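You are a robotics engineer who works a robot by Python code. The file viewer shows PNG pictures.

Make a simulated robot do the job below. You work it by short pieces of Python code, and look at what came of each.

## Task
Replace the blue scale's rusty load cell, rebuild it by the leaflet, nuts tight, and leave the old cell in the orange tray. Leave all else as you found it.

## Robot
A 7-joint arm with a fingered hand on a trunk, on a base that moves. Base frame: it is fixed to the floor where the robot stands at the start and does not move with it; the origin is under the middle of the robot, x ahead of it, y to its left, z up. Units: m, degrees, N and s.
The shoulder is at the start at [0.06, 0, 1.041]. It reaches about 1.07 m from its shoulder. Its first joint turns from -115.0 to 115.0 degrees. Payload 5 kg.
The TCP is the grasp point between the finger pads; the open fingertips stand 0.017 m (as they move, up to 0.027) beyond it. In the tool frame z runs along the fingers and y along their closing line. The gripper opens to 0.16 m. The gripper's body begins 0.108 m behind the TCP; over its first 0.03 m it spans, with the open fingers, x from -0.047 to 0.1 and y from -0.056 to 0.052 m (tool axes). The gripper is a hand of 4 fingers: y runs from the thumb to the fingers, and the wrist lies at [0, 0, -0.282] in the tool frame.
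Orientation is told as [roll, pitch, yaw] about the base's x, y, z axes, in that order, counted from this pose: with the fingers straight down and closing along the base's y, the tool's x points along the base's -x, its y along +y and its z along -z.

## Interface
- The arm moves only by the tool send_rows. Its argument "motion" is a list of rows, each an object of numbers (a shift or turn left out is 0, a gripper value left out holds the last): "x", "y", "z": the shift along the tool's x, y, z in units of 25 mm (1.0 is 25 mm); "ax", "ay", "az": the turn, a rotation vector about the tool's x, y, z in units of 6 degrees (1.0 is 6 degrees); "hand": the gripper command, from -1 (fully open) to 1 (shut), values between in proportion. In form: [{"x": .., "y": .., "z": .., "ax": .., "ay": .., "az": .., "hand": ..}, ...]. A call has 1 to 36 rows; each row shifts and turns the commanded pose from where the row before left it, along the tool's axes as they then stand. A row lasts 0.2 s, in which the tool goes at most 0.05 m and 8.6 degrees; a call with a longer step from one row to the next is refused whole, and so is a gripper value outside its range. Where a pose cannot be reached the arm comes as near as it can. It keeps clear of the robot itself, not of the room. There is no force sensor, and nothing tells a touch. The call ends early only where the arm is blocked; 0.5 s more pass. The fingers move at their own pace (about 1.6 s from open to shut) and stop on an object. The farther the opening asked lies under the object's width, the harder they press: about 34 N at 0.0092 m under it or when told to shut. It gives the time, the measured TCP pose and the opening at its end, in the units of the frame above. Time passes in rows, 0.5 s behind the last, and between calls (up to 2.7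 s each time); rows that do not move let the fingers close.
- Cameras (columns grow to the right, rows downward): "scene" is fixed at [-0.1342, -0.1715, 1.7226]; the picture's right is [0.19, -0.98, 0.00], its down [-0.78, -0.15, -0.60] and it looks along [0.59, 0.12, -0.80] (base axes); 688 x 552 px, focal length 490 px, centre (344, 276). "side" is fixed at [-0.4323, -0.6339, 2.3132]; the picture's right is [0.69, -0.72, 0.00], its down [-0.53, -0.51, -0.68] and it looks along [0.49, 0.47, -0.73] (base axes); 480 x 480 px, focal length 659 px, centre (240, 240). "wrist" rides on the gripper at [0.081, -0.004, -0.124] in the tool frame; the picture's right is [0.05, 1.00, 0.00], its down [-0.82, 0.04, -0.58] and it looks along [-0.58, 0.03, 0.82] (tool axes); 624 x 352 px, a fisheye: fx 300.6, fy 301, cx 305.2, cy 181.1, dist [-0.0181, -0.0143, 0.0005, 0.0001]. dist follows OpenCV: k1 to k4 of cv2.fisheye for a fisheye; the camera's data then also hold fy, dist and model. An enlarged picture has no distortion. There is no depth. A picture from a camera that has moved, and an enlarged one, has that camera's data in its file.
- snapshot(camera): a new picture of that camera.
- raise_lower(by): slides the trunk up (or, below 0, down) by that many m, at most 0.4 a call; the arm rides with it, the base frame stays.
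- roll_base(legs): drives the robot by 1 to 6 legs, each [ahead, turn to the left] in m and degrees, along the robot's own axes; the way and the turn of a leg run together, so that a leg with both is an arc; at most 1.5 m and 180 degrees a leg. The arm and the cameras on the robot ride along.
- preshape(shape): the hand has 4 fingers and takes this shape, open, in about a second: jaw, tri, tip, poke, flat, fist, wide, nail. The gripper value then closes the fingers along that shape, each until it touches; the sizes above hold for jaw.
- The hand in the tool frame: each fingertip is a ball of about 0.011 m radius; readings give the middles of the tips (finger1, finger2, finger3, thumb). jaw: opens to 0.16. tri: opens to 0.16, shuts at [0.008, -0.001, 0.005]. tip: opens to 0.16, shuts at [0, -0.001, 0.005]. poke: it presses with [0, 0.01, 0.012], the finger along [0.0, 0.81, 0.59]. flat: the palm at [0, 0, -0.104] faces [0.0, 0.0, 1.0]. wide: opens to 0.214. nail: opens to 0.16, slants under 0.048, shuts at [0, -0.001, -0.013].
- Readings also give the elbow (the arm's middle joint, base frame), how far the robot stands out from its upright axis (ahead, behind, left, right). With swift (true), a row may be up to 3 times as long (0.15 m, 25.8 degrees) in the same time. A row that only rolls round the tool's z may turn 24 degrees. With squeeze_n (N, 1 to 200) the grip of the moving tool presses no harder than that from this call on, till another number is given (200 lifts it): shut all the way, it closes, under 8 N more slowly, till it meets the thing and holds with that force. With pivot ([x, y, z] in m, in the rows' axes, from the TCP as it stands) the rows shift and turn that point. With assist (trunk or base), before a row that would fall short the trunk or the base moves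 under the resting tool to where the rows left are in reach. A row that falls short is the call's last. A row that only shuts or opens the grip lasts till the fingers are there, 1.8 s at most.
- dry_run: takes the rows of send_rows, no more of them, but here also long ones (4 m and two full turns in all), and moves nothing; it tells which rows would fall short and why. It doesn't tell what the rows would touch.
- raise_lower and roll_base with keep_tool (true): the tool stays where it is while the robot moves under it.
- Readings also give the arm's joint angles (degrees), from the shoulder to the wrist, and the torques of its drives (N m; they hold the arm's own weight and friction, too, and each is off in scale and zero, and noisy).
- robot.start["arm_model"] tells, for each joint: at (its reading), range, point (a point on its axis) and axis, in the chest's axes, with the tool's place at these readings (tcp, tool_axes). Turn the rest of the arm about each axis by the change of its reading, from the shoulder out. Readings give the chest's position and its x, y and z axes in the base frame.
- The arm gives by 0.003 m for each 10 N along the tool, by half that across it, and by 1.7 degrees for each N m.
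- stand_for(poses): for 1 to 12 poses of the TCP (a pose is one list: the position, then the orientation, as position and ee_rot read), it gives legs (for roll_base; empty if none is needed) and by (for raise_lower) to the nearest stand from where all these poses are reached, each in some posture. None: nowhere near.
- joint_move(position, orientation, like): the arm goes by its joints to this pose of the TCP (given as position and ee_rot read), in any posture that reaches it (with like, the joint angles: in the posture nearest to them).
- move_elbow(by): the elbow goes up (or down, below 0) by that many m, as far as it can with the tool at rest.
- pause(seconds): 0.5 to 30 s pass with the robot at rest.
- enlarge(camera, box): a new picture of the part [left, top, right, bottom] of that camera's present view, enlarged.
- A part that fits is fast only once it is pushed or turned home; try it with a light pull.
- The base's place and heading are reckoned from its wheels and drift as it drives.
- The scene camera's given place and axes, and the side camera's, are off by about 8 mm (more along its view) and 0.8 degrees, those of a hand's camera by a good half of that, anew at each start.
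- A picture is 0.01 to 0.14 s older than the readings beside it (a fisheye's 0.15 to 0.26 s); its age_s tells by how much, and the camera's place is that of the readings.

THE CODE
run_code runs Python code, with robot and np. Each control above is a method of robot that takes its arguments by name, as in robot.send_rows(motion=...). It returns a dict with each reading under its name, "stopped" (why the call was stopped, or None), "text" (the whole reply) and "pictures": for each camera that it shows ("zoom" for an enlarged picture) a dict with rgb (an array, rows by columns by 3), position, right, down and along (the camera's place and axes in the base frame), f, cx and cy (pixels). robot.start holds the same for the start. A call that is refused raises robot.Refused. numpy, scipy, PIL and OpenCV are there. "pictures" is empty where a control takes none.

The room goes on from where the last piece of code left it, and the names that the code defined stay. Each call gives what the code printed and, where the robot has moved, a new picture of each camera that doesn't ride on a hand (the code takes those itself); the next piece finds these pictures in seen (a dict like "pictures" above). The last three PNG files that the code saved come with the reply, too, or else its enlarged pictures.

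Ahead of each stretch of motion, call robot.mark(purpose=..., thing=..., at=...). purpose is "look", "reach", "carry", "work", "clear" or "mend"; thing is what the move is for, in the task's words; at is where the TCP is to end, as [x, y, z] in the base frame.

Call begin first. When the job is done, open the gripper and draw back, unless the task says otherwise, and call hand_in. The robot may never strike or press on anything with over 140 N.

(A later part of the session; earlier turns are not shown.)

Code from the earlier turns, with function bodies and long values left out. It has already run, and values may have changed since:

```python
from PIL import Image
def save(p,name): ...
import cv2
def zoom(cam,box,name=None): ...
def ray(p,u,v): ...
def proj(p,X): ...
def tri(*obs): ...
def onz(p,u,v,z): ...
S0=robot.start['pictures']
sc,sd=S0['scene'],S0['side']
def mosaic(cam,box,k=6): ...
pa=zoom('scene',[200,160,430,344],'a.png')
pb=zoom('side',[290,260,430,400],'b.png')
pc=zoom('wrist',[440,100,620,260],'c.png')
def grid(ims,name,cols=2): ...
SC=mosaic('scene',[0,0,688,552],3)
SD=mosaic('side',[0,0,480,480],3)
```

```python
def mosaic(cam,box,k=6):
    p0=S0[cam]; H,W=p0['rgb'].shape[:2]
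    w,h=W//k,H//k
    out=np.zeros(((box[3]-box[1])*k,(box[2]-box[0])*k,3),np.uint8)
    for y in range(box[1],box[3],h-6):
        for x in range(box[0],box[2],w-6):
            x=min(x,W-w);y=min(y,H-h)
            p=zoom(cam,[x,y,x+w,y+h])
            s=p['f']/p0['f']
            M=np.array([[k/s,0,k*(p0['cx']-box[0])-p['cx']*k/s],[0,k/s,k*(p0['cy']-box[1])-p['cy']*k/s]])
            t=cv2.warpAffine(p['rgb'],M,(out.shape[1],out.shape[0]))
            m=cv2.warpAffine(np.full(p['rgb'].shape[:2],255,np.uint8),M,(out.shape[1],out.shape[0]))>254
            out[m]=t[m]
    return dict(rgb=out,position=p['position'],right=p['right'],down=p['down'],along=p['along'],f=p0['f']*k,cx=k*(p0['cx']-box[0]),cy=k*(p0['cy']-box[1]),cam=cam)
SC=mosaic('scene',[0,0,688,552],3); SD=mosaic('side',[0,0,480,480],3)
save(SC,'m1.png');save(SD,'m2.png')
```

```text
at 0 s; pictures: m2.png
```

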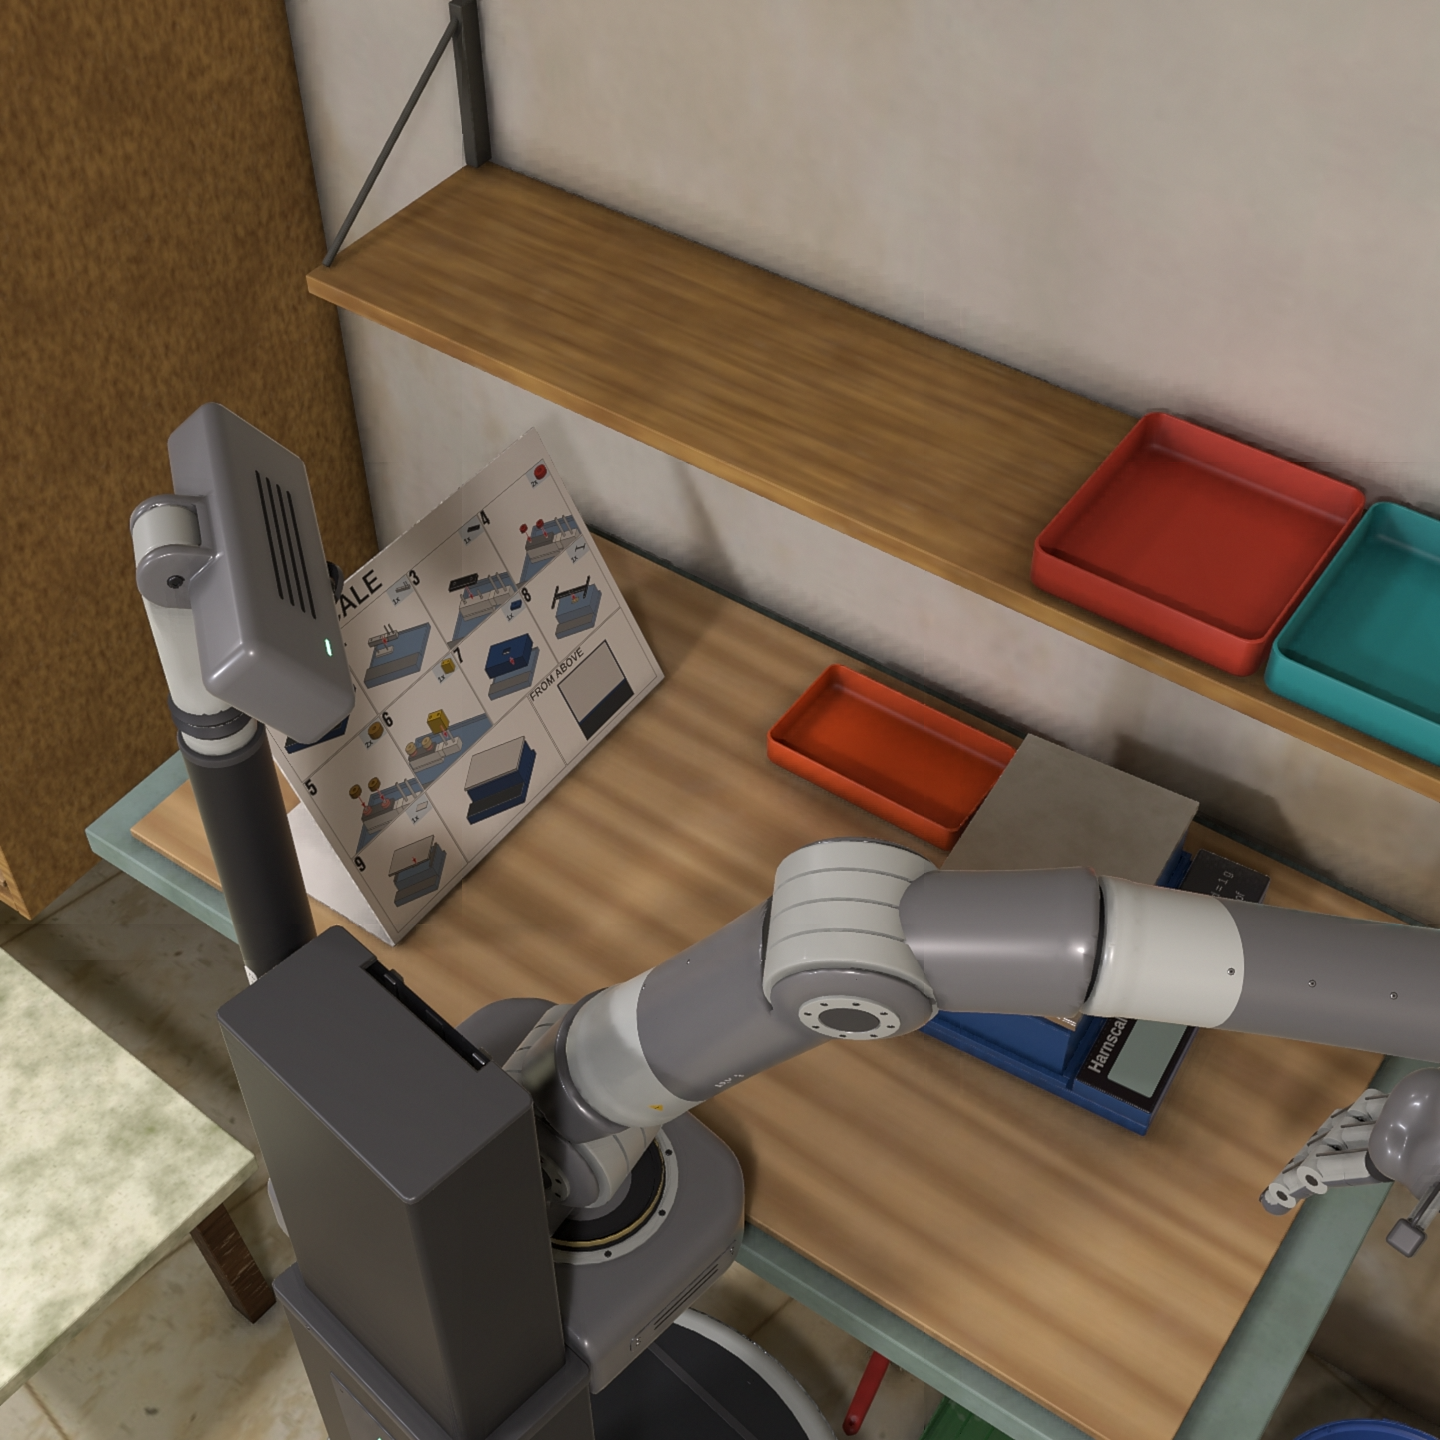

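View /workdir/runs/start0/m1.png

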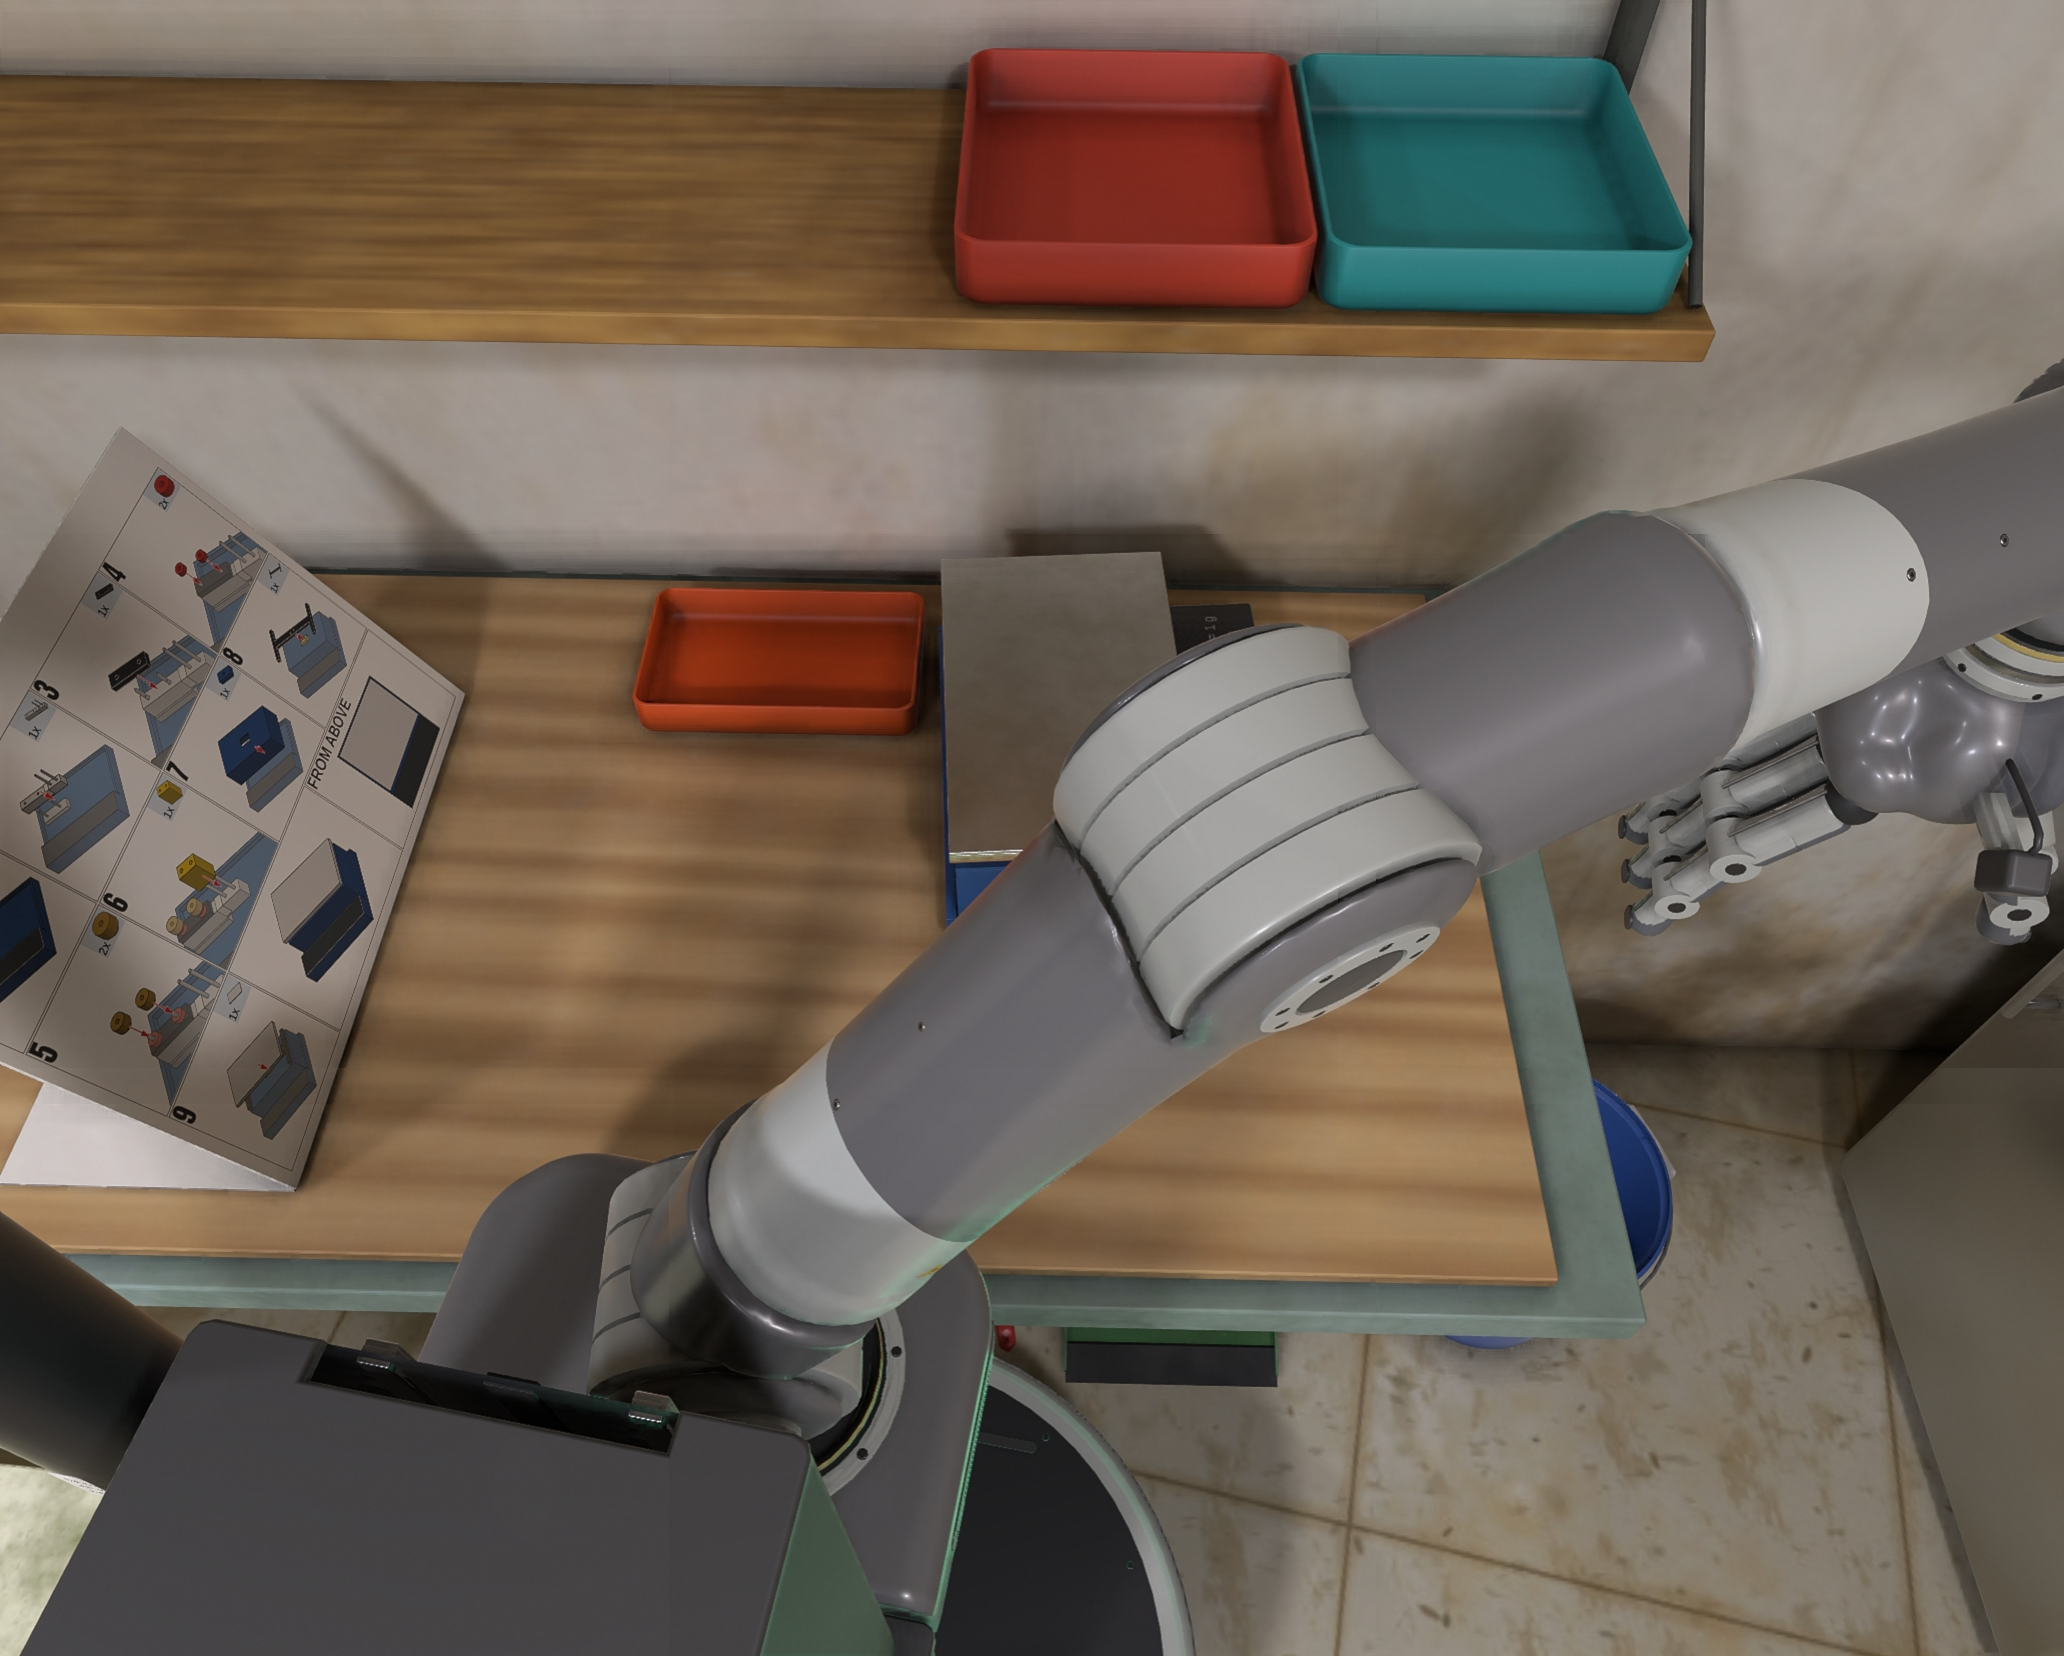

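```python
from scipy.spatial.transform import Rotation as Rot
from scipy.optimize import least_squares
R0=np.diag([-1.,1,-1])
def Rof(rpy): return Rot.from_euler('xyz',rpy,degrees=True).as_matrix()@R0
def rpyof(R): return Rot.from_matrix(R@R0).as_euler('xyz',degrees=True)
def camR(p): 
    M=np.array([p['right'],p['down'],p['along']]).T
    U,_,V=np.linalg.svd(M); return U@V
CAL={'scene':np.zeros(6),'side':np.zeros(6),'wrist':np.zeros(6)}
def cpose(p,cal=None):
    c=(cal or CAL)[p['cam']]; R=camR(p)
    return np.array(p['position'])+R@c[:3], R@Rot.from_rotvec(c[3:]).as_matrix()
def P2(p,X,cal=None):
    o,R=cpose(p,cal); q=(np.asarray(X,float)-o)@R
    return np.stack([p['cx']+p['f']*q[...,0]/q[...,2],p['cy']+p['f']*q[...,1]/q[...,2]],-1)
def RAY(p,u,v,cal=None):
    o,R=cpose(p,cal); d=R@np.array([(u-p['cx'])/p['f'],(v-p['cy'])/p['f'],1]); return o,d/np.linalg.norm(d)
def ONZ(p,u,v,z,cal=None):
    o,d=RAY(p,u,v,cal); return o+d*(z-o[2])/d[2]
def TRI(*obs,cal=None):
    A=np.zeros((3,3));b=np.zeros(3)
    for p,u,v in obs:
        o,d=RAY(p,u,v,cal);M=np.eye(3)-np.outer(d,d);A+=M;b+=M@o
    X=np.linalg.solve(A,b)
    return X,[np.round(P2(p,X,cal)-[u,v],1) for p,u,v in obs]
_zoom=zoom
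def zoom(cam,box,name=None):
    p=dict(_zoom(cam,box,name)); p['cam']=cam; return p
W0=dict(pc);W0['cam']='wrist'
w0a=zoom('wrist',[500,110,600,210],'a.png')
w0b=zoom('wrist',[310,230,410,330],'b.png')
w0c=zoom('wrist',[300,0,400,100],'c.png')
print(w0a['f'],w0b['f'],w0c['f'])
```

```text
684.0 1528.7 1385.1
at 0 s; pictures: a.png, b.png, c.png
```

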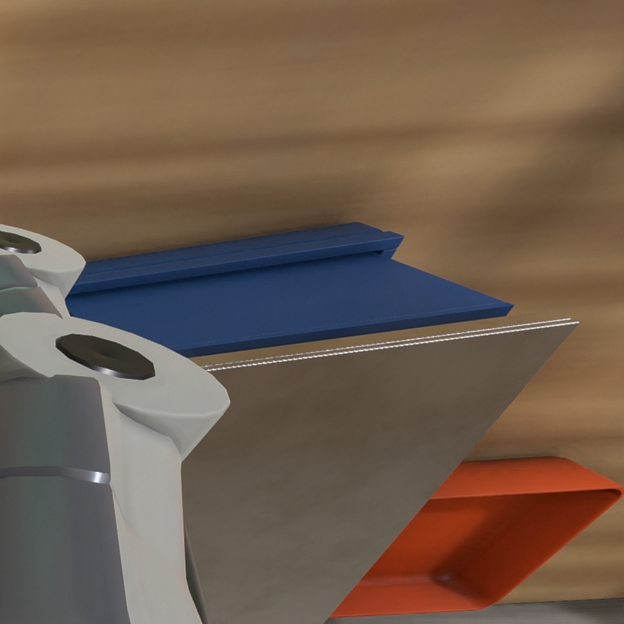

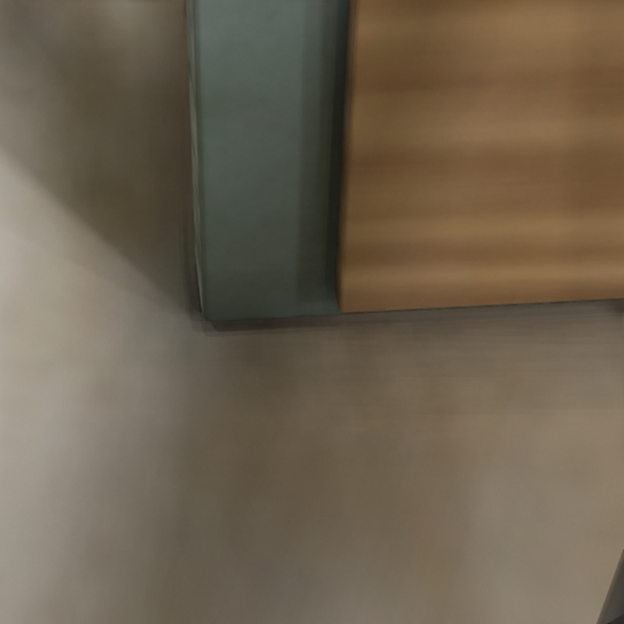

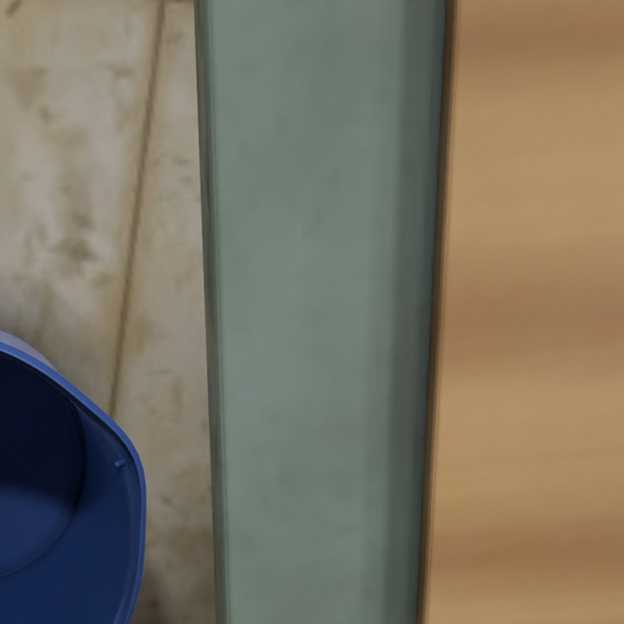

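```python
class BA:
    def __init__(s): s.par={}; s.pri={}; s.obs=[]
    def add(s,**kw):
        for k,v in kw.items():
            if isinstance(v,tuple): s.par[k]=np.atleast_1d(np.array(v[0],float)); s.pri[k]=(np.atleast_1d(np.array(v[0],float)),np.array(v[1],float))
            else: s.par[k]=np.atleast_1d(np.array(v,float))
    def pt(s,f,p,u,v,sig=1.5,tag=''): s.obs.append(('p',f,p,np.array([u,v],float),sig,tag))
    def ln(s,f,g,p,pts,sig=1.5,tag=''): s.obs.append(('l',(f,g),p,np.array(pts,float).reshape(-1,2),sig,tag))
    def free(s,name,obs,sig=1.5):
        s.add(**{name:TRI(*obs)[0]})
        for p,u,v in obs: s.pt(lambda q,n=name:q[n],p,u,v,sig,name)
    def unpack(s,x):
        q={};i=0
        for k,v in s.par.items():
            q[k]=x[i:i+len(v)] if len(v)>1 else x[i]; i+=len(v)
        return q
    def res1(s,o,q):
        k,f,p,uv,sig,tag=o
        if k=='p': return (P2(p,f(q),q)-uv)
        oc,R=cpose(p,q); a=(f[0](q)-oc)@R; b=(f[1](q)-oc)@R; n=np.cross(a,b)
        d=np.c_[(uv[:,0]-p['cx'])/p['f'],(uv[:,1]-p['cy'])/p['f'],np.ones(len(uv))]
        return d@n/np.hypot(n[0],n[1])*p['f']
    def res(s,x):
        q=s.unpack(x); r=[s.res1(o,q)/o[4] for o in s.obs]
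        r+=[np.atleast_1d((q[k]-m)/sg) for k,(m,sg) in s.pri.items()]
        return np.concatenate(r)
    def solve(s,show=True,thr=2):
        x0=np.concatenate(list(s.par.values()))
        r=least_squares(s.res,x0,loss='soft_l1',x_scale='jac',f_scale=2)
        s.q=s.unpack(r.x); C=np.linalg.pinv(r.jac.T@r.jac); s.sd=s.unpack(np.sqrt(np.diag(C)))
        for k in s.par: s.par[k]=np.atleast_1d(s.q[k]).copy()
        if show:
            for k in s.par: print(k,np.round(s.q[k],4),'+-',np.round(s.sd[k],4))
        for o in s.obs:
            e=s.res1(o,s.q)
            if np.abs(e).max()>thr*o[4]: print('  res',o[5],o[2]['cam'],np.round(e,1))
        print('cost',r.cost,len(r.fun))
        return s.q
def Rz(a): c,s_=np.cos(a),np.sin(a); return np.array([[c,-s_,0],[s_,c,0],[0,0,1]])
ba=BA()
ba.add(scene=(np.zeros(6),[.006,.006,.012,.011,.011,.011]),side=(np.zeros(6),[.006,.006,.012,.011,.011,.011]),wrist=(np.zeros(6),[.003,.003,.006,.006,.006,.006]))
ba.add(tt=0.2,zt=0.8,uf=0.17,ub=0.8,vr=-0.47,vl=0.8,us=0.6,zs=1.2,zs2=1.22,usb=0.82,vsr=-0.55,vsl=0.8)
T=lambda u,v,z:(lambda q:Rz(q['tt'])@np.array([q[u] if isinstance(u,str) else u,q[v] if isinstance(v,str) else v,q[z] if isinstance(z,str) else z]))
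ba.pt(T('uf','vr','zt'),SC,1557,1279,tag='wood nr'); ba.pt(T('uf','vr','zt'),W0,355,176,0.8,'wood nr')
ba.pt(T('ub','vr','zt'),SC,1424,595,tag='wood fr'); ba.pt(T('ub','vr','zt'),w0b,342,312,3,'wood fr')
ba.pt(T('uf','vl','zt'),SD,131,831,tag='wood nl')
ba.ln(T('uf',0,'zt'),T('uf',1,'zt'),SC,[[100,1250],[450,1256],[1000,1268]],tag='front')
ba.ln(T('uf',0,'zt'),T('uf',1,'zt'),SD,[[760,1221],[1100,1428]],3,tag='front')
ba.ln(T('ub',0,'zt'),T('ub',1,'zt'),SC,[[320,574],[640,580]],2,tag='back')
ba.ln(T('ub',0,'zt'),T('ub',1,'zt'),SD,[[600,536],[1400,921]],3,tag='back')
ba.ln(T(0,'vr','zt'),T(1,'vr','zt'),SD,[[1385,1058],[1173,1438]],2,tag='right')
ba.ln(T(0,'vr','zt'),T(1,'vr','zt'),w0c,[[457,0],[426,620]],3,tag='right')
ba.pt(T('us','vsr','zs'),SC,1703,361,tag='shelf br'); ba.pt(T('us','vsr','zs2'),SC,1715,332,tag='shelf tr')
ba.pt(T('us','vsl','zs'),SD,309,291,tag='shelf bl'); ba.pt(T('us','vsl','zs2'),SD,307,274,tag='shelf tl')
ba.ln(T('us',0,'zs'),T('us',1,'zs'),SC,[[0,333],[900,348]],tag='shelf b')
ba.ln(T('us',0,'zs'),T('us',1,'zs'),SD,[[1440,801]],tag='shelf b')
ba.ln(T('usb',0,'zs2'),T('usb',1,'zs2'),SC,[[0,74],[900,88]],2,tag='shelf back')
ba.ln(T('usb',0,'zs2'),T('usb',1,'zs2'),SD,[[495,165],[1135,422]],2,tag='shelf back')
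# pan
ba.add(pc=[0.62,-0.05,0.89],pth=0.25,pl=0.14,pw=0.088)
PAN=lambda a,b:(lambda q:q['pc']+Rz(q['pth'])@np.array([a*q['pl'],b*q['pw'],0]))
ba.pt(PAN(1,1),SC,941,560,tag='pan fl');ba.pt(PAN(1,-1),SC,1160,552,tag='pan fr');ba.pt(PAN(-1,1),SC,949,853,tag='pan nl')
ba.pt(PAN(1,1),SD,1028,734,tag='pan fl');ba.pt(PAN(1,-1),SD,1199,803,tag='pan fr');ba.pt(PAN(-1,1),w0a,580,322,tag='pan nl')
ba.ln(PAN(1,1),PAN(-1,1),w0a,[[326,623]],tag='pan l');ba.ln(PAN(1,1),PAN(-1,1),SD,[[944,865]],tag='pan l');ba.ln(PAN(-1,-1),PAN(-1,1),w0a,[[208,372]],tag='pan n')
ba.ln(PAN(1,-1),PAN(-1,-1),SC,[[1176,650]],tag='pan r')
ba.free('L1',[(SC,121,427),(SD,535,427)])
ba.add(L2=[0.6,0.45],L3=[0.2,0.42])
for n,o in (('L2',[(SC,465,694),(SD,664,678)]),('L3',[(SC,295,1190),(SD,394,945)])):
    for p,u,v in o: ba.pt(lambda q,n=n:np.r_[q[n],q['zt']+0.001],p,u,v,2,n)
ba.free('L4',[(SC,164,486),(SD,540,472)])
ba.free('J1',[(SC,1677,908),(SD,1281,1196),(dict(zoom('wrist',[440,90,530,180])),365,285)],2)
ba.free('J2',[(SC,1736,869),(SD,1311,1180),(dict(zoom('wrist',[440,90,530,180])),535,488)],2)
ba.free('J3',[(SC,2019,915),(dict(zoom('wrist',[100,110,200,190])),232,346)],2)
ba.free('A1',[(SC,1911,575),(SD,1231,971)]);ba.free('A2',[(SC,2004,540),(SD,1312,984)]);ba.free('A3',[(SC,922,1026),(SD,689,961)])
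st=robot.start; Rt=Rof(st['ee_rot']); tips=np.array(st['position'])+np.array(st['fingertips'])@Rt.T
ba.pt(lambda q:tips[0],SC,1648,917,5,'tip0');ba.pt(lambda q:tips[1],SC,1643,871,6,'tip1');ba.pt(lambda q:tips[0],SD,1275,1200,4,'tip0')
q=ba.solve()
for k in CAL: CAL[k]=q[k].copy()
print(np.degrees(q['tt']),np.degrees(q['pth']),Rz(-q['tt'])@q['pc'])
```

```text
scene [ 0.0004  0.0061  0.0003 -0.009   0.0151  0.0099] +- [0.0034 0.0028 0.0066 0.003  0.0032 0.0038]
side [-0.0029 -0.003   0.0221 -0.0035 -0.0032  0.0023] +- [0.0047 0.0045 0.0114 0.0028 0.0036 0.0038]
wrist [-0.0028  0.0017 -0.0077  0.0044  0.0027 -0.003 ] +- [0.0024 0.0016 0.0051 0.0029 0.004  0.0044]
tt 0.1556 +- 0.0048
zt 0.8373 +- 0.0065
uf 0.1553 +- 0.004
ub 0.7452 +- 0.0078
vr -0.4696 +- 0.0024
vl 0.6149 +- 0.0102
us 0.5222 +- 0.0067
zs 1.2309 +- 0.0054
zs2 1.2495 +- 0.0053
usb 0.7639 +- 0.0091
vsr -0.5026 +- 0.0034
vsl 0.6427 +- 0.0109
pc [ 0.5489 -0.0788  0.9478] +- [0.0054 0.0037 0.0059]
pth 0.2336 +- 0.0059
pl 0.1355 +- 0.0016
pw 0.0832 +- 0.001
L1 [0.5345 0.5514 1.0947] +- [0.0111 0.0136 0.0104]
L2 [0.5549 0.4035] +- [0.0067 0.0084]
L3 [0.1441 0.3422] +- [0.0052 0.0072]
L4 [0.5143 0.5243 1.0661] +- [0.0118 0.0142 0.0119]
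J1 [ 0.3203 -0.4252  1.1008] +- [0.0034 0.0018 0.0045]
J2 [ 0.3199 -0.4391  1.1398] +- [0.0034 0.0018 0.0043]
J3 [ 0.2801 -0.5189  1.2115] +- [0.0278 0.033  0.0465]
A1 [ 0.2284 -0.3789  1.4095] +- [0.0034 0.0017 0.004 ]
A2 [ 0.2564 -0.4141  1.4041] +- [0.0034 0.0018 0.004 ]
A3 [ 0.0872 -0.0988  1.2924] +- [0.0047 0.0035 0.0068]
  res wood nr wrist [-0.   2.2]
  res J3 scene [-11.1 -36.9]
cost 63.75370674742314 122
8.913786200079388 13.383034751541206 [ 0.53004899 -0.16286294  0.94775607]
at 0 s; pictures: 069_zoom.png, 070_zoom.png, 071_zoom.png
```

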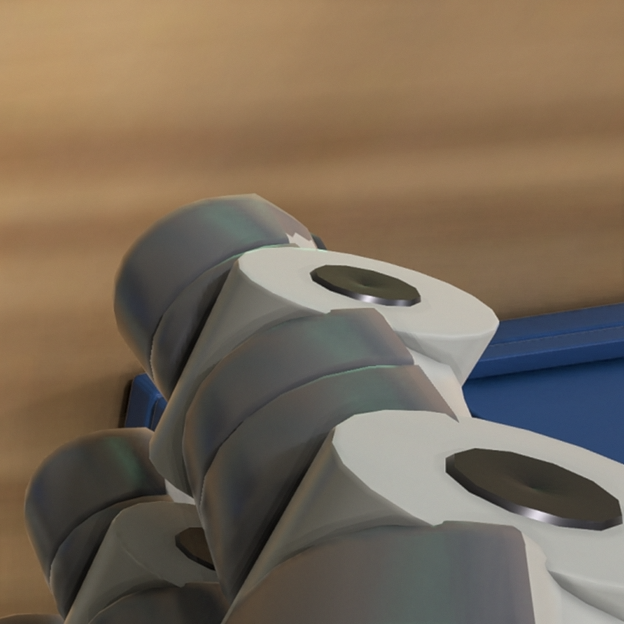

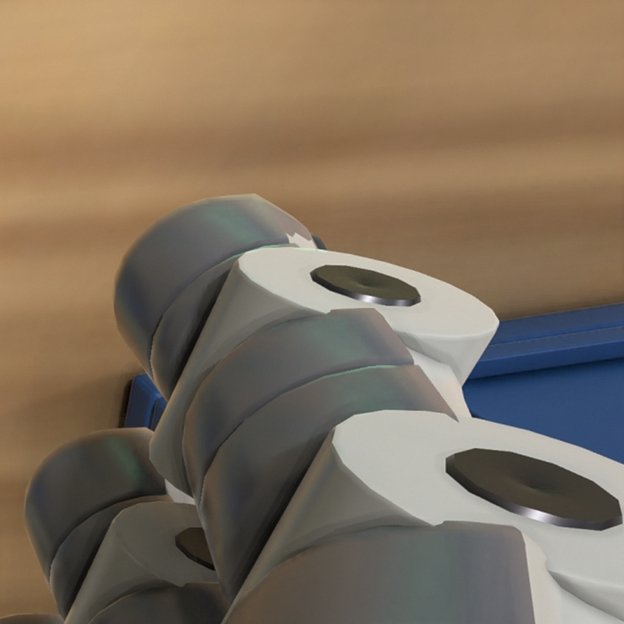

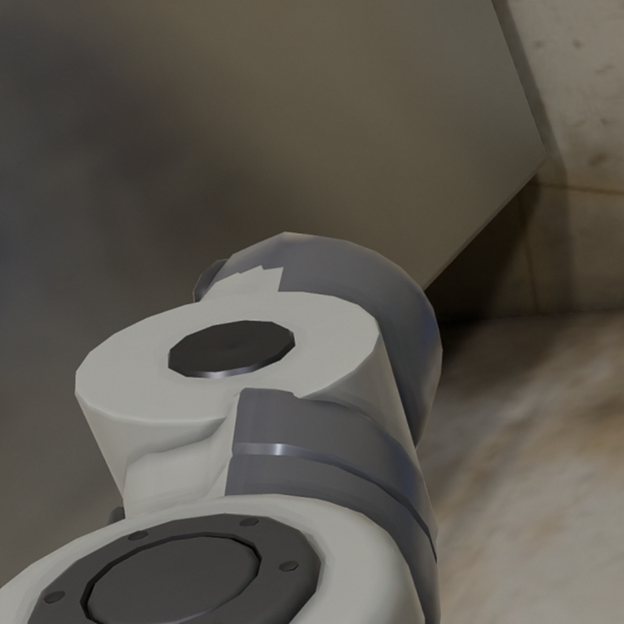

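```python
ba.obs=[o for o in ba.obs if o[5]!='J3']; del ba.par['J3']
q=ba.solve(show=False)
for k in CAL: CAL[k]=q[k].copy()
print({k:np.round(q[k],4) for k in ['tt','zt','us','zs','pc','pth','pl','pw','wrist']})
AM=robot.start['arm_model']
def FK(j,chest=(0,0,1.0411)):
    R=np.eye(3);t=np.zeros(3);pts=[];axs=[]
    for i in range(7):
        a=np.array(AM['axis'][i]);a=a/np.linalg.norm(a);p=np.array(AM['point'][i])
        pts.append(R@p+t+chest);axs.append(R@a)
        Ri=Rot.from_rotvec(a*np.radians(j[i]-AM['at'][i])).as_matrix()
        t=R@(p-Ri@p)+t;R=R@Ri
    return R@np.array(AM['tcp'])+t+chest,R@np.array(AM['tool_axes']).T,np.array(pts),np.array(axs)
print(FK(st['joint angles'])[:3])
CMD={'p':np.array(st['position']),'R':Rof([0,0,0]),'h':-1.0}
LAST=st
def mkrows(way,p=None,R=None,h=None):
    # way: list of (pos,R,hand,n) ; straight pieces
    p=CMD['p'].copy() if p is None else p;R=CMD['R'].copy() if R is None else R;h=CMD['h'] if h is None else h
    rows=[];poses=[]
    for P_,R_,h_ in way:
        d=R.T@(P_-p)/0.025; w=Rot.from_matrix(R.T@R_).as_rotvec(degrees=True)/6
        row=dict(x=d[0],y=d[1],z=d[2],ax=w[0],ay=w[1],az=w[2])
        row={k:round(float(v),5) for k,v in row.items()}
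        if h_ is not None: row['hand']=round(float(h_),4); h=h_
        rows.append(row);p,R=P_,R_;poses.append((p,R,h))
    return rows,poses
def seg(P_,R_=None,h=None,step=0.035,ang=7,n=None,frm=None,ease=True):
    p0,Ra,h0=frm if frm is not None else (CMD['p'],CMD['R'],CMD['h'])
    P_=np.array(P_,float);R_=Ra if R_ is None else R_
    w=Rot.from_matrix(Ra.T@R_).as_rotvec()
    if n is None: n=int(max(1,np.ceil(np.linalg.norm(P_-p0)/step-1e-6),np.ceil(np.degrees(np.linalg.norm(w))/ang-1e-6)))
    h0=CMD['h'] if h0 is None else h0
    return [(p0+(P_-p0)*s,Ra@Rot.from_rotvec(w*s).as_matrix(),(h0 if h is None else h0+(h-h0)*s)) for s in np.arange(1,n+1)/n]
def path(*legs):
    way=[];frm=(CMD['p'],CMD['R'],CMD['h'])
    for l in legs:
        way+=seg(frm=frm,**l); frm=way[-1]
    return way
def status(r):
    global LAST; LAST=r
    e=np.array(r['position'])-CMD['p']; a=Rot.from_matrix(Rof(r['ee_rot'])@CMD['R'].T).as_rotvec(degrees=True)
    print('t',r['clock'],'pos',r['position'],'rot',r['ee_rot'],'err mm',np.round(e*1000,1),'deg',np.round(a,1),'w',r['gripper_width'],'stopped',r['stopped'])
    print('   j',r['joint angles'],'tq',r['joint torques'],'elbow',r['elbow'],'chest',r['chest position'][2])
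def go(way,quiet=False,**kw):
    for i in range(0,len(way),36):
        rows,poses=mkrows(way[i:i+36])
        r=robot.send_rows(motion=rows,**kw)
        CMD['p'],CMD['R'],CMD['h']=poses[-1]
        if not quiet or r['stopped']: status(r)
        globals()['LAST']=r
        if r['stopped']: print(r['text']); raise RuntimeError('stopped')
    return r
def dry(way):
    rows,_=mkrows(way); r=robot.dry_run(motion=rows); print(r['text']); return r
TT=q['tt']
def uv(P): return Rz(-TT)@np.asarray(P,float)
def xy(u,v,z): return Rz(TT)@np.array([u,v,z])
r=dry(path(dict(P_=[0.40,-0.30,1.07],R_=Rof([0,0,7])),dict(P_=[0.45,-0.10,1.02],R_=Rof([0,0,13.4]))))
print(r.keys())
```

```text
res front side [1.5 6.2]
cost 11.934611983550866 118
{'tt': np.float64(0.157), 'zt': np.float64(0.8295), 'us': np.float64(0.5271), 'zs': np.float64(1.2286), 'pc': array([ 0.5583, -0.0761,  0.9365]), 'pth': np.float64(0.2363), 'pl': np.float64(0.1384), 'pw': np.float64(0.0848), 'wrist': array([-0.0016,  0.0026, -0.0002,  0.0033, -0.0035, -0.0083])}
(array([ 0.36431685, -0.51232259,  1.08115673]), array([[-9.99999554e-01, -6.28614004e-04, -7.18883851e-04],
       [-6.28079688e-04,  9.99999569e-01, -7.98746179e-04],
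       [ 7.19425561e-04, -7.98284327e-04, -9.99999508e-01]]), array([[ 6.00000000e-02,  1.00000000e-04,  9.41200000e-01],
       [ 6.00000052e-02,  1.00000001e-04,  1.04120000e+00],
       [ 7.21227731e-02, -5.12761112e-02,  1.14450921e+00],
       [ 1.24874414e-01, -1.98022547e-01,  1.36943206e+00],
       [ 1.99185155e-01, -3.04312860e-01,  1.39354167e+00],
       [ 3.64491179e-01, -5.12110275e-01,  1.36285662e+00],
       [ 3.64447856e-01, -5.12138188e-01,  1.29285664e+00]]))
every row is in reach
fingertips at the last pose, as now bent (base frame): [[0.4, -0.019, 1.013], [0.429, -0.012, 1.013], [0.458, -0.005, 1.013], [0.471, -0.189, 1.016]]
dict_keys(['stopped', 'text', 'every row is in reach', 'fingertips at the last pose, as now bent (base frame)', 'pictures'])
at 0 s; pictures: scene, side
```

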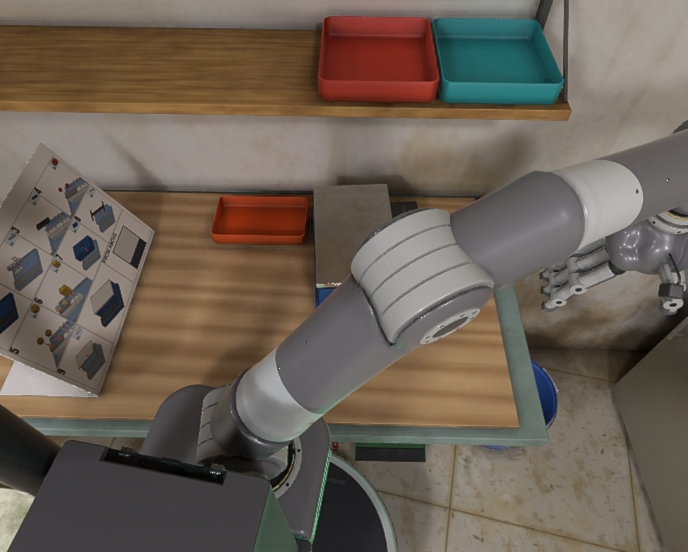

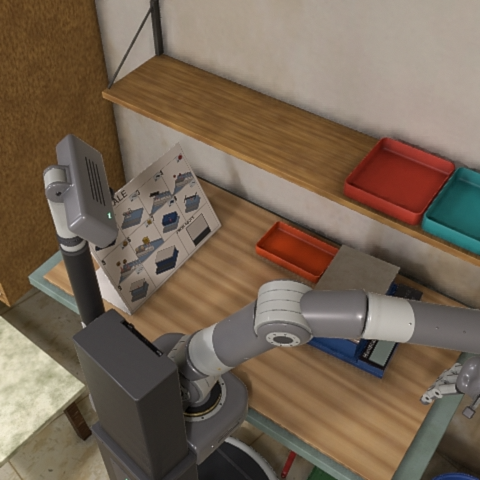

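```python
robot.mark(purpose='reach',thing='pan of the blue scale',at=[0.40,-0.25,1.06])
status(robot.preshape(shape='wide'))
go(path(dict(P_=[0.40,-0.25,1.06],R_=Rof([0,0,9]))))
def wsnap(name=None):
    p=dict(robot.snapshot(camera='wrist')['pictures']['wrist']); p['cam']='wrist'
    if name: save(p,name)
    return p
F1=wsnap('a.png'); print(LAST['fingertips'])
W1=zoom('wrist',[180,30,500,330],'b.png'); print(W1['f'])
```

```text
t 0.9 pos [0.3645, -0.5126, 1.081] rot [-0.1, 0.1, 0.0] err mm [0.1 0.  0. ] deg [-0.1  0.1  0. ] w 0.2127 stopped None
   j [76.7, 27.1, 26.4, 72.1, -42.8, 100.4, -172.5] tq [-0.41, -20.85, 3.54, -11.68, -0.09, 0.13, -0.31] elbow [0.1254, -0.1975, 1.367] chest 1.0411
t 3.0 pos [0.3983, -0.2499, 1.0621] rot [0.0, 0.1, 8.9] err mm [-1.7  0.1  2.1] deg [-0.   0.1 -0.1] w 0.2138 stopped None
   j [70.1, -1.1, 33.4, 109.2, -24.2, 85.2, -160.3] tq [-0.08, -8.33, 0.52, -11.92, -0.13, 0.24, -0.34] elbow [0.0885, -0.0148, 1.4289] chest 1.0411
[[0.0302, 0.1173, -0.0114], [0.0001, 0.1177, -0.0103], [-0.0296, 0.1173, -0.0108], [0.0003, -0.1185, -0.0159]]
455.6
at 3 s; pictures: scene, side, a.png, b.png
```

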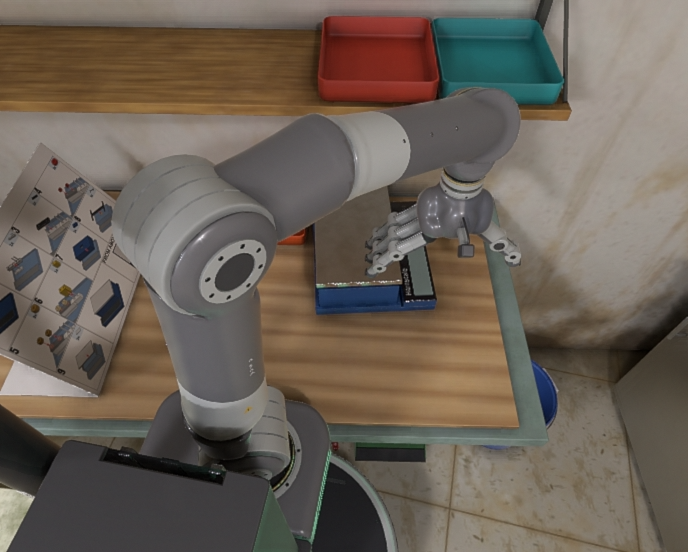

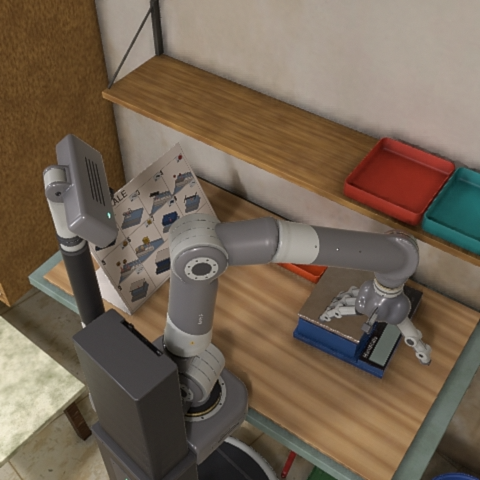

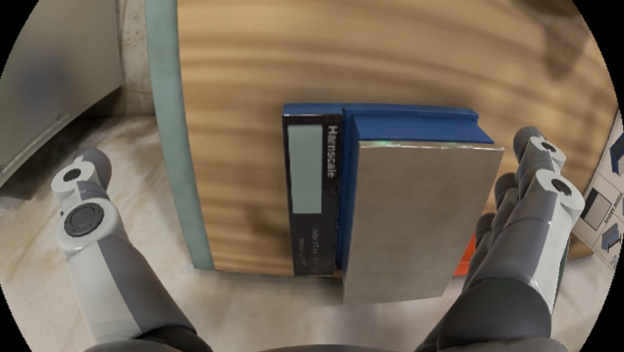

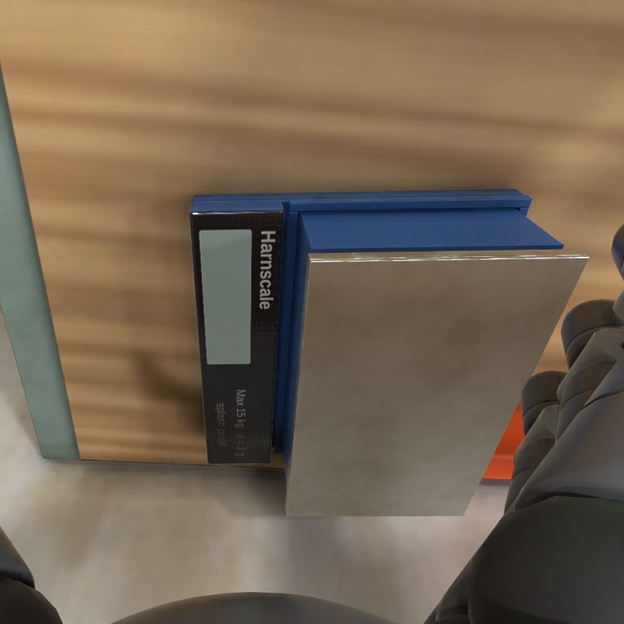

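```python
WW1=zoom('wrist',[0,0,624,352]); print(WW1['f'])
Image.fromarray(WW1['rgb']).resize((1248,1248),Image.LANCZOS).save('a.png')
zoom('side',[0,280,200,480],'b.png')
zoom('wrist',[540,120,624,290],'c.png')
```

```text
145.5
at 3 s; pictures: a.png, b.png, c.png
```

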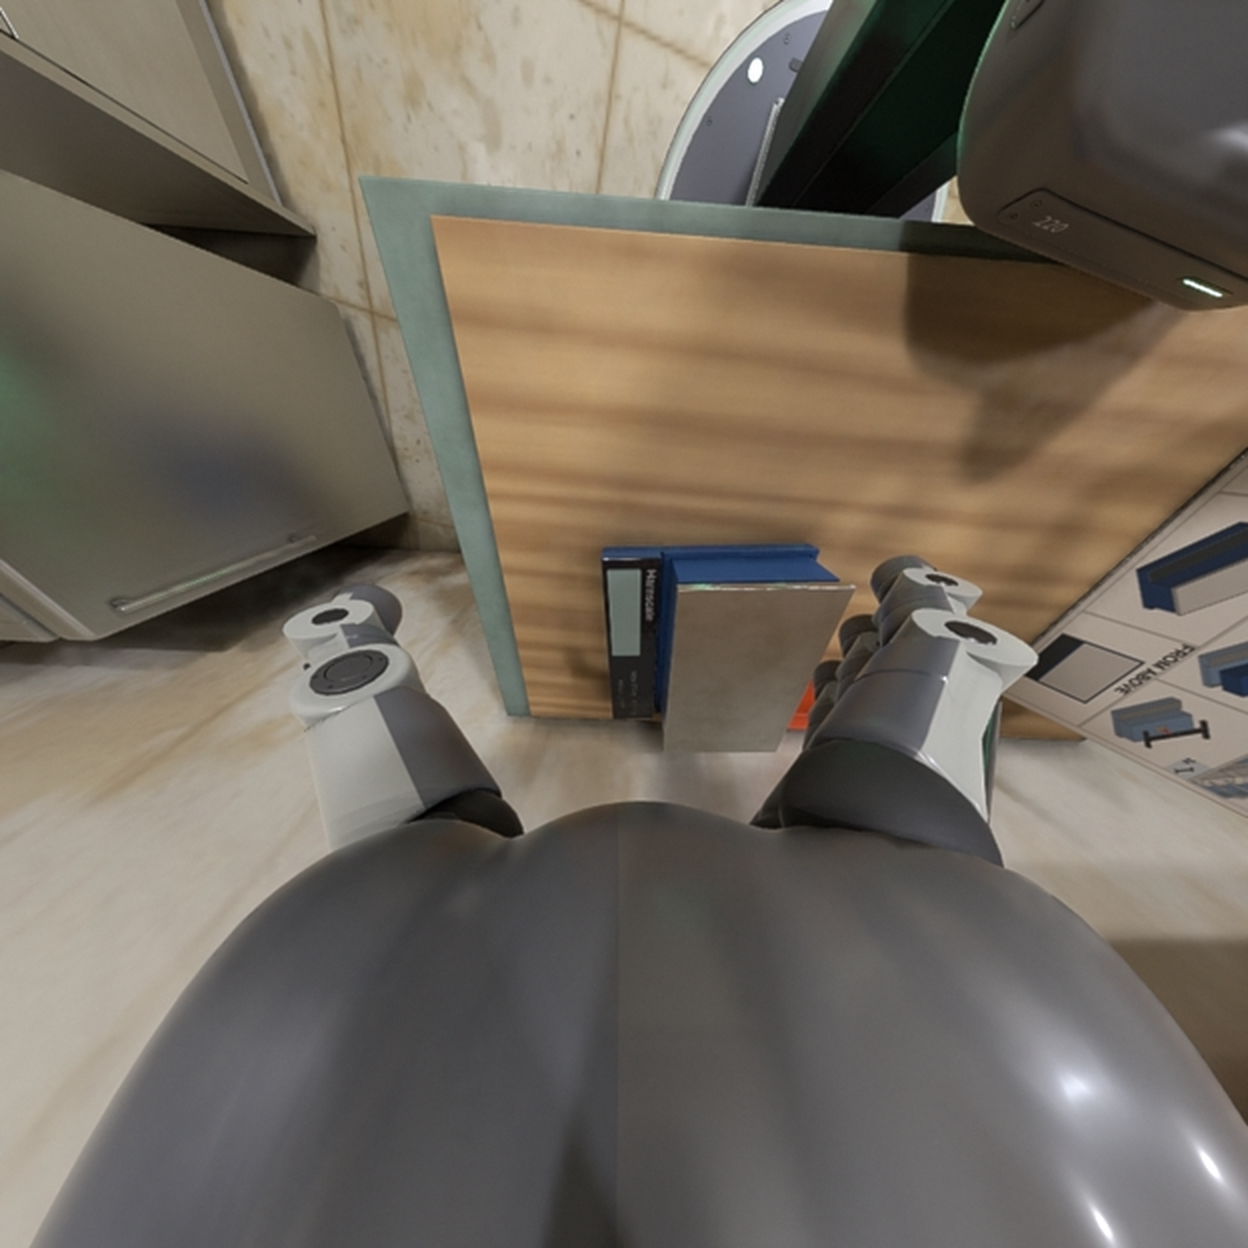

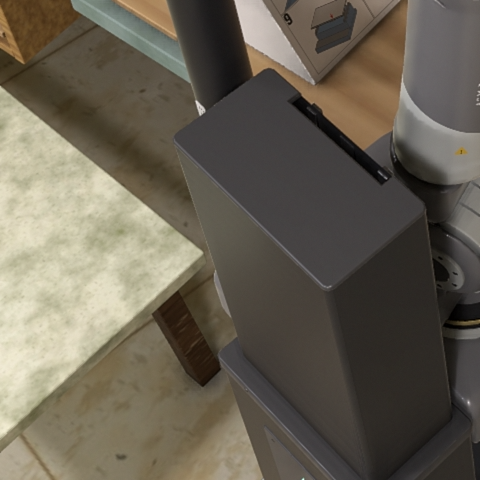

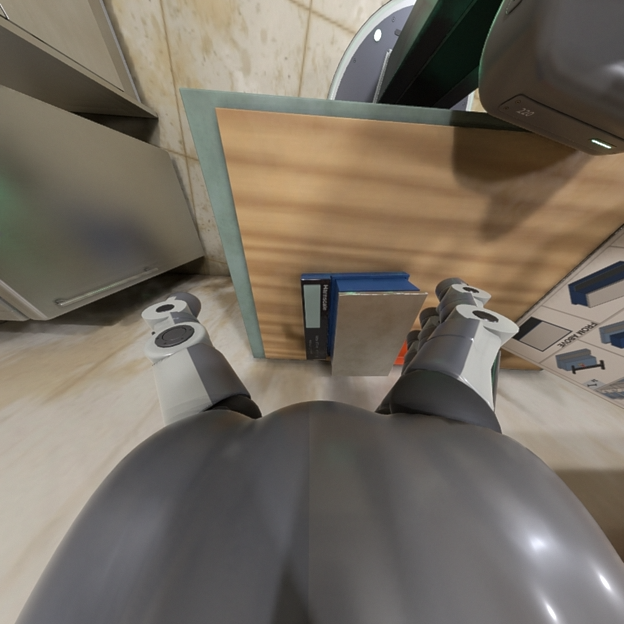

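```python
ims=[zoom('side',b)['rgb'] for b in ([340,130,460,250],[400,160,480,260],[90,160,170,240],[20,220,140,340])]
grid(ims,'a.png')
ims=[zoom('scene',b)['rgb'] for b in ([315,10,440,110],[430,10,570,115])]
grid(ims,'b.png')
```

```text
at 3 s; pictures: a.png, b.png
```

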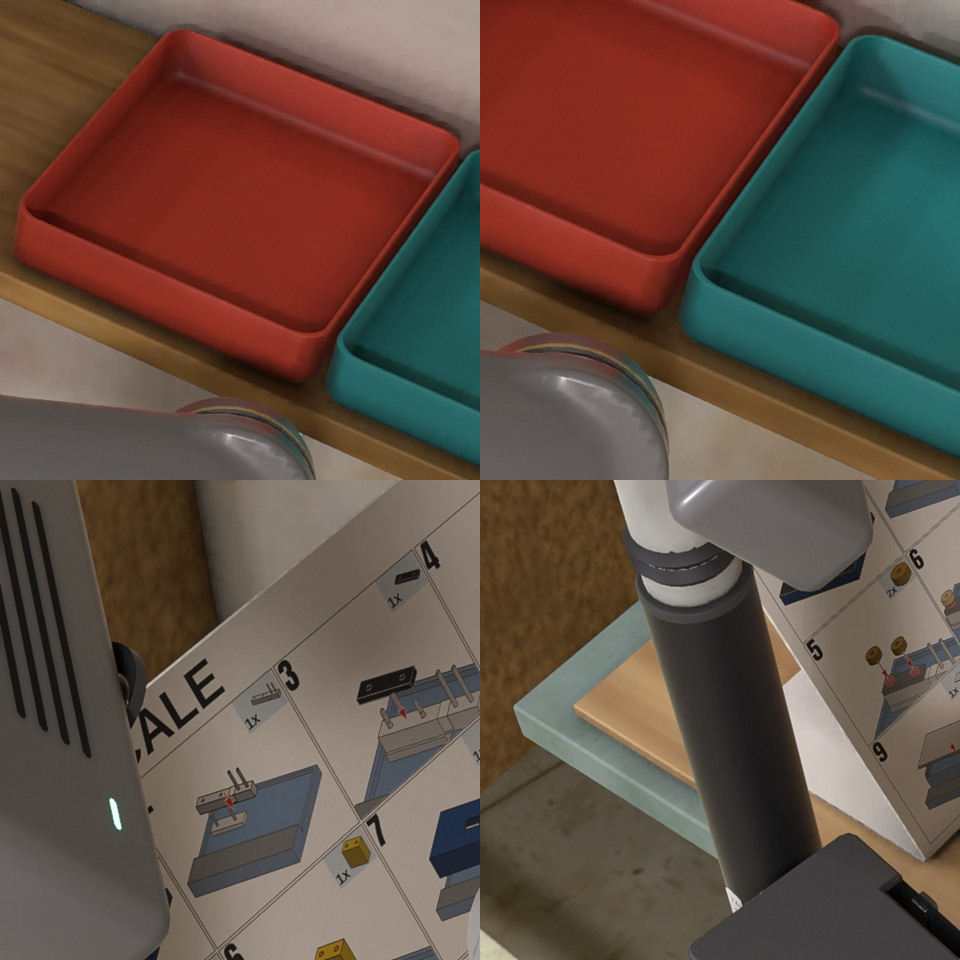

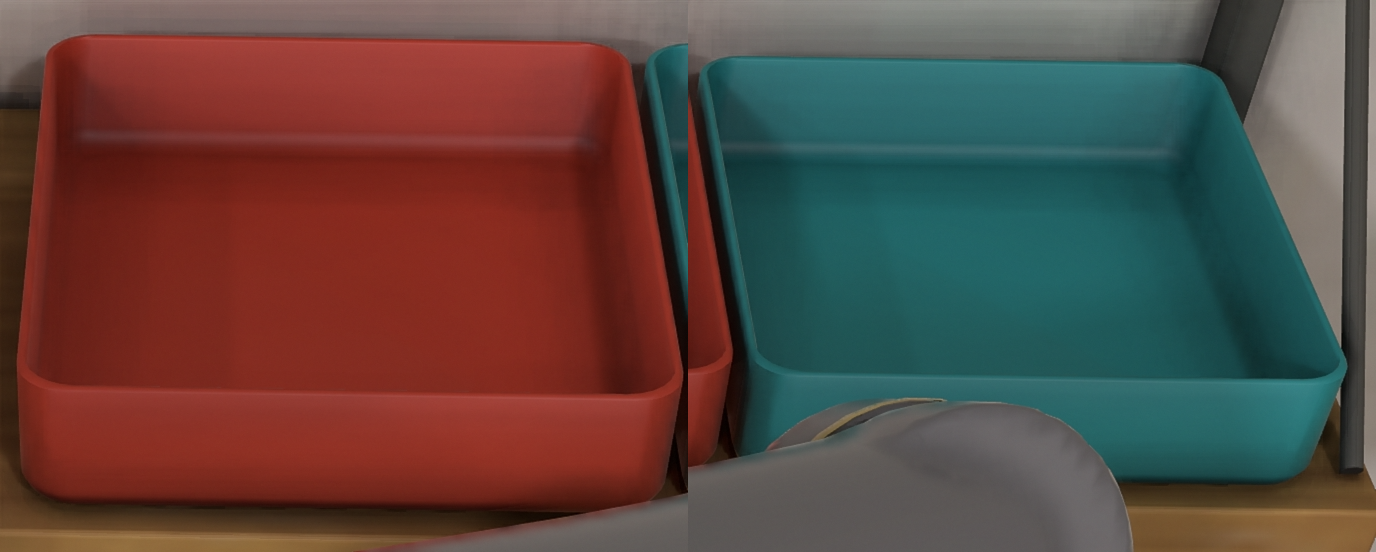

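```python
Image.fromarray(W0['rgb'][0:420,0:300]).resize((900,1260),Image.LANCZOS).save('a.png')
for z in (0.6,0.75): print('side table corner',ONZ(SD,255,1157,z),ONZ(SD,0,950,z),ONZ(SD,0,1385,z))
print('leg foot',ONZ(SD,255,1322,0))
print('wardrobe foot',ONZ(SD,28,918,0))
print('fridge foot',ONZ(SC,1843,1160,0),ONZ(SC,2000,1655,0))
print('floor/wall',ONZ(SC,1700,1047,0),uv(ONZ(SC,1700,1047,0)))
for n,(u,v) in dict(a=(636,700),b=(920,705),c=(924,594),d=(660,589)).items(): print(n,uv(ONZ(SC,u,v,0.865)))
zoom('wrist',[0,60,110,260],'b.png')
```

```text
side table corner [-0.02478752  0.40159916  0.6       ] [-0.06079634  0.79953791  0.6       ] [-0.325033    0.37943644  0.6       ]
side table corner [-0.06019316  0.31139249  0.75      ] [-0.0930397   0.67438428  0.75      ] [-0.3340711  0.2911761  0.75     ]
leg foot [-0.02460375  0.57470521  0.        ]
wardrobe foot [0.12800745 1.32076843 0.        ]
fridge foot [ 0.79145597 -1.04864538  0.        ] [ 0.25208612 -1.12762092  0.        ]
floor/wall [ 0.92332908 -0.88640564  0.        ] [ 0.77338849 -1.01986361  0.        ]
a [0.58531076 0.16715669 0.865     ]
b [ 0.58556556 -0.05282616  0.865     ]
c [ 0.706669   -0.04822787  0.865     ]
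d [0.70698101 0.16931917 0.865     ]
at 3 s; pictures: a.png, b.png
```

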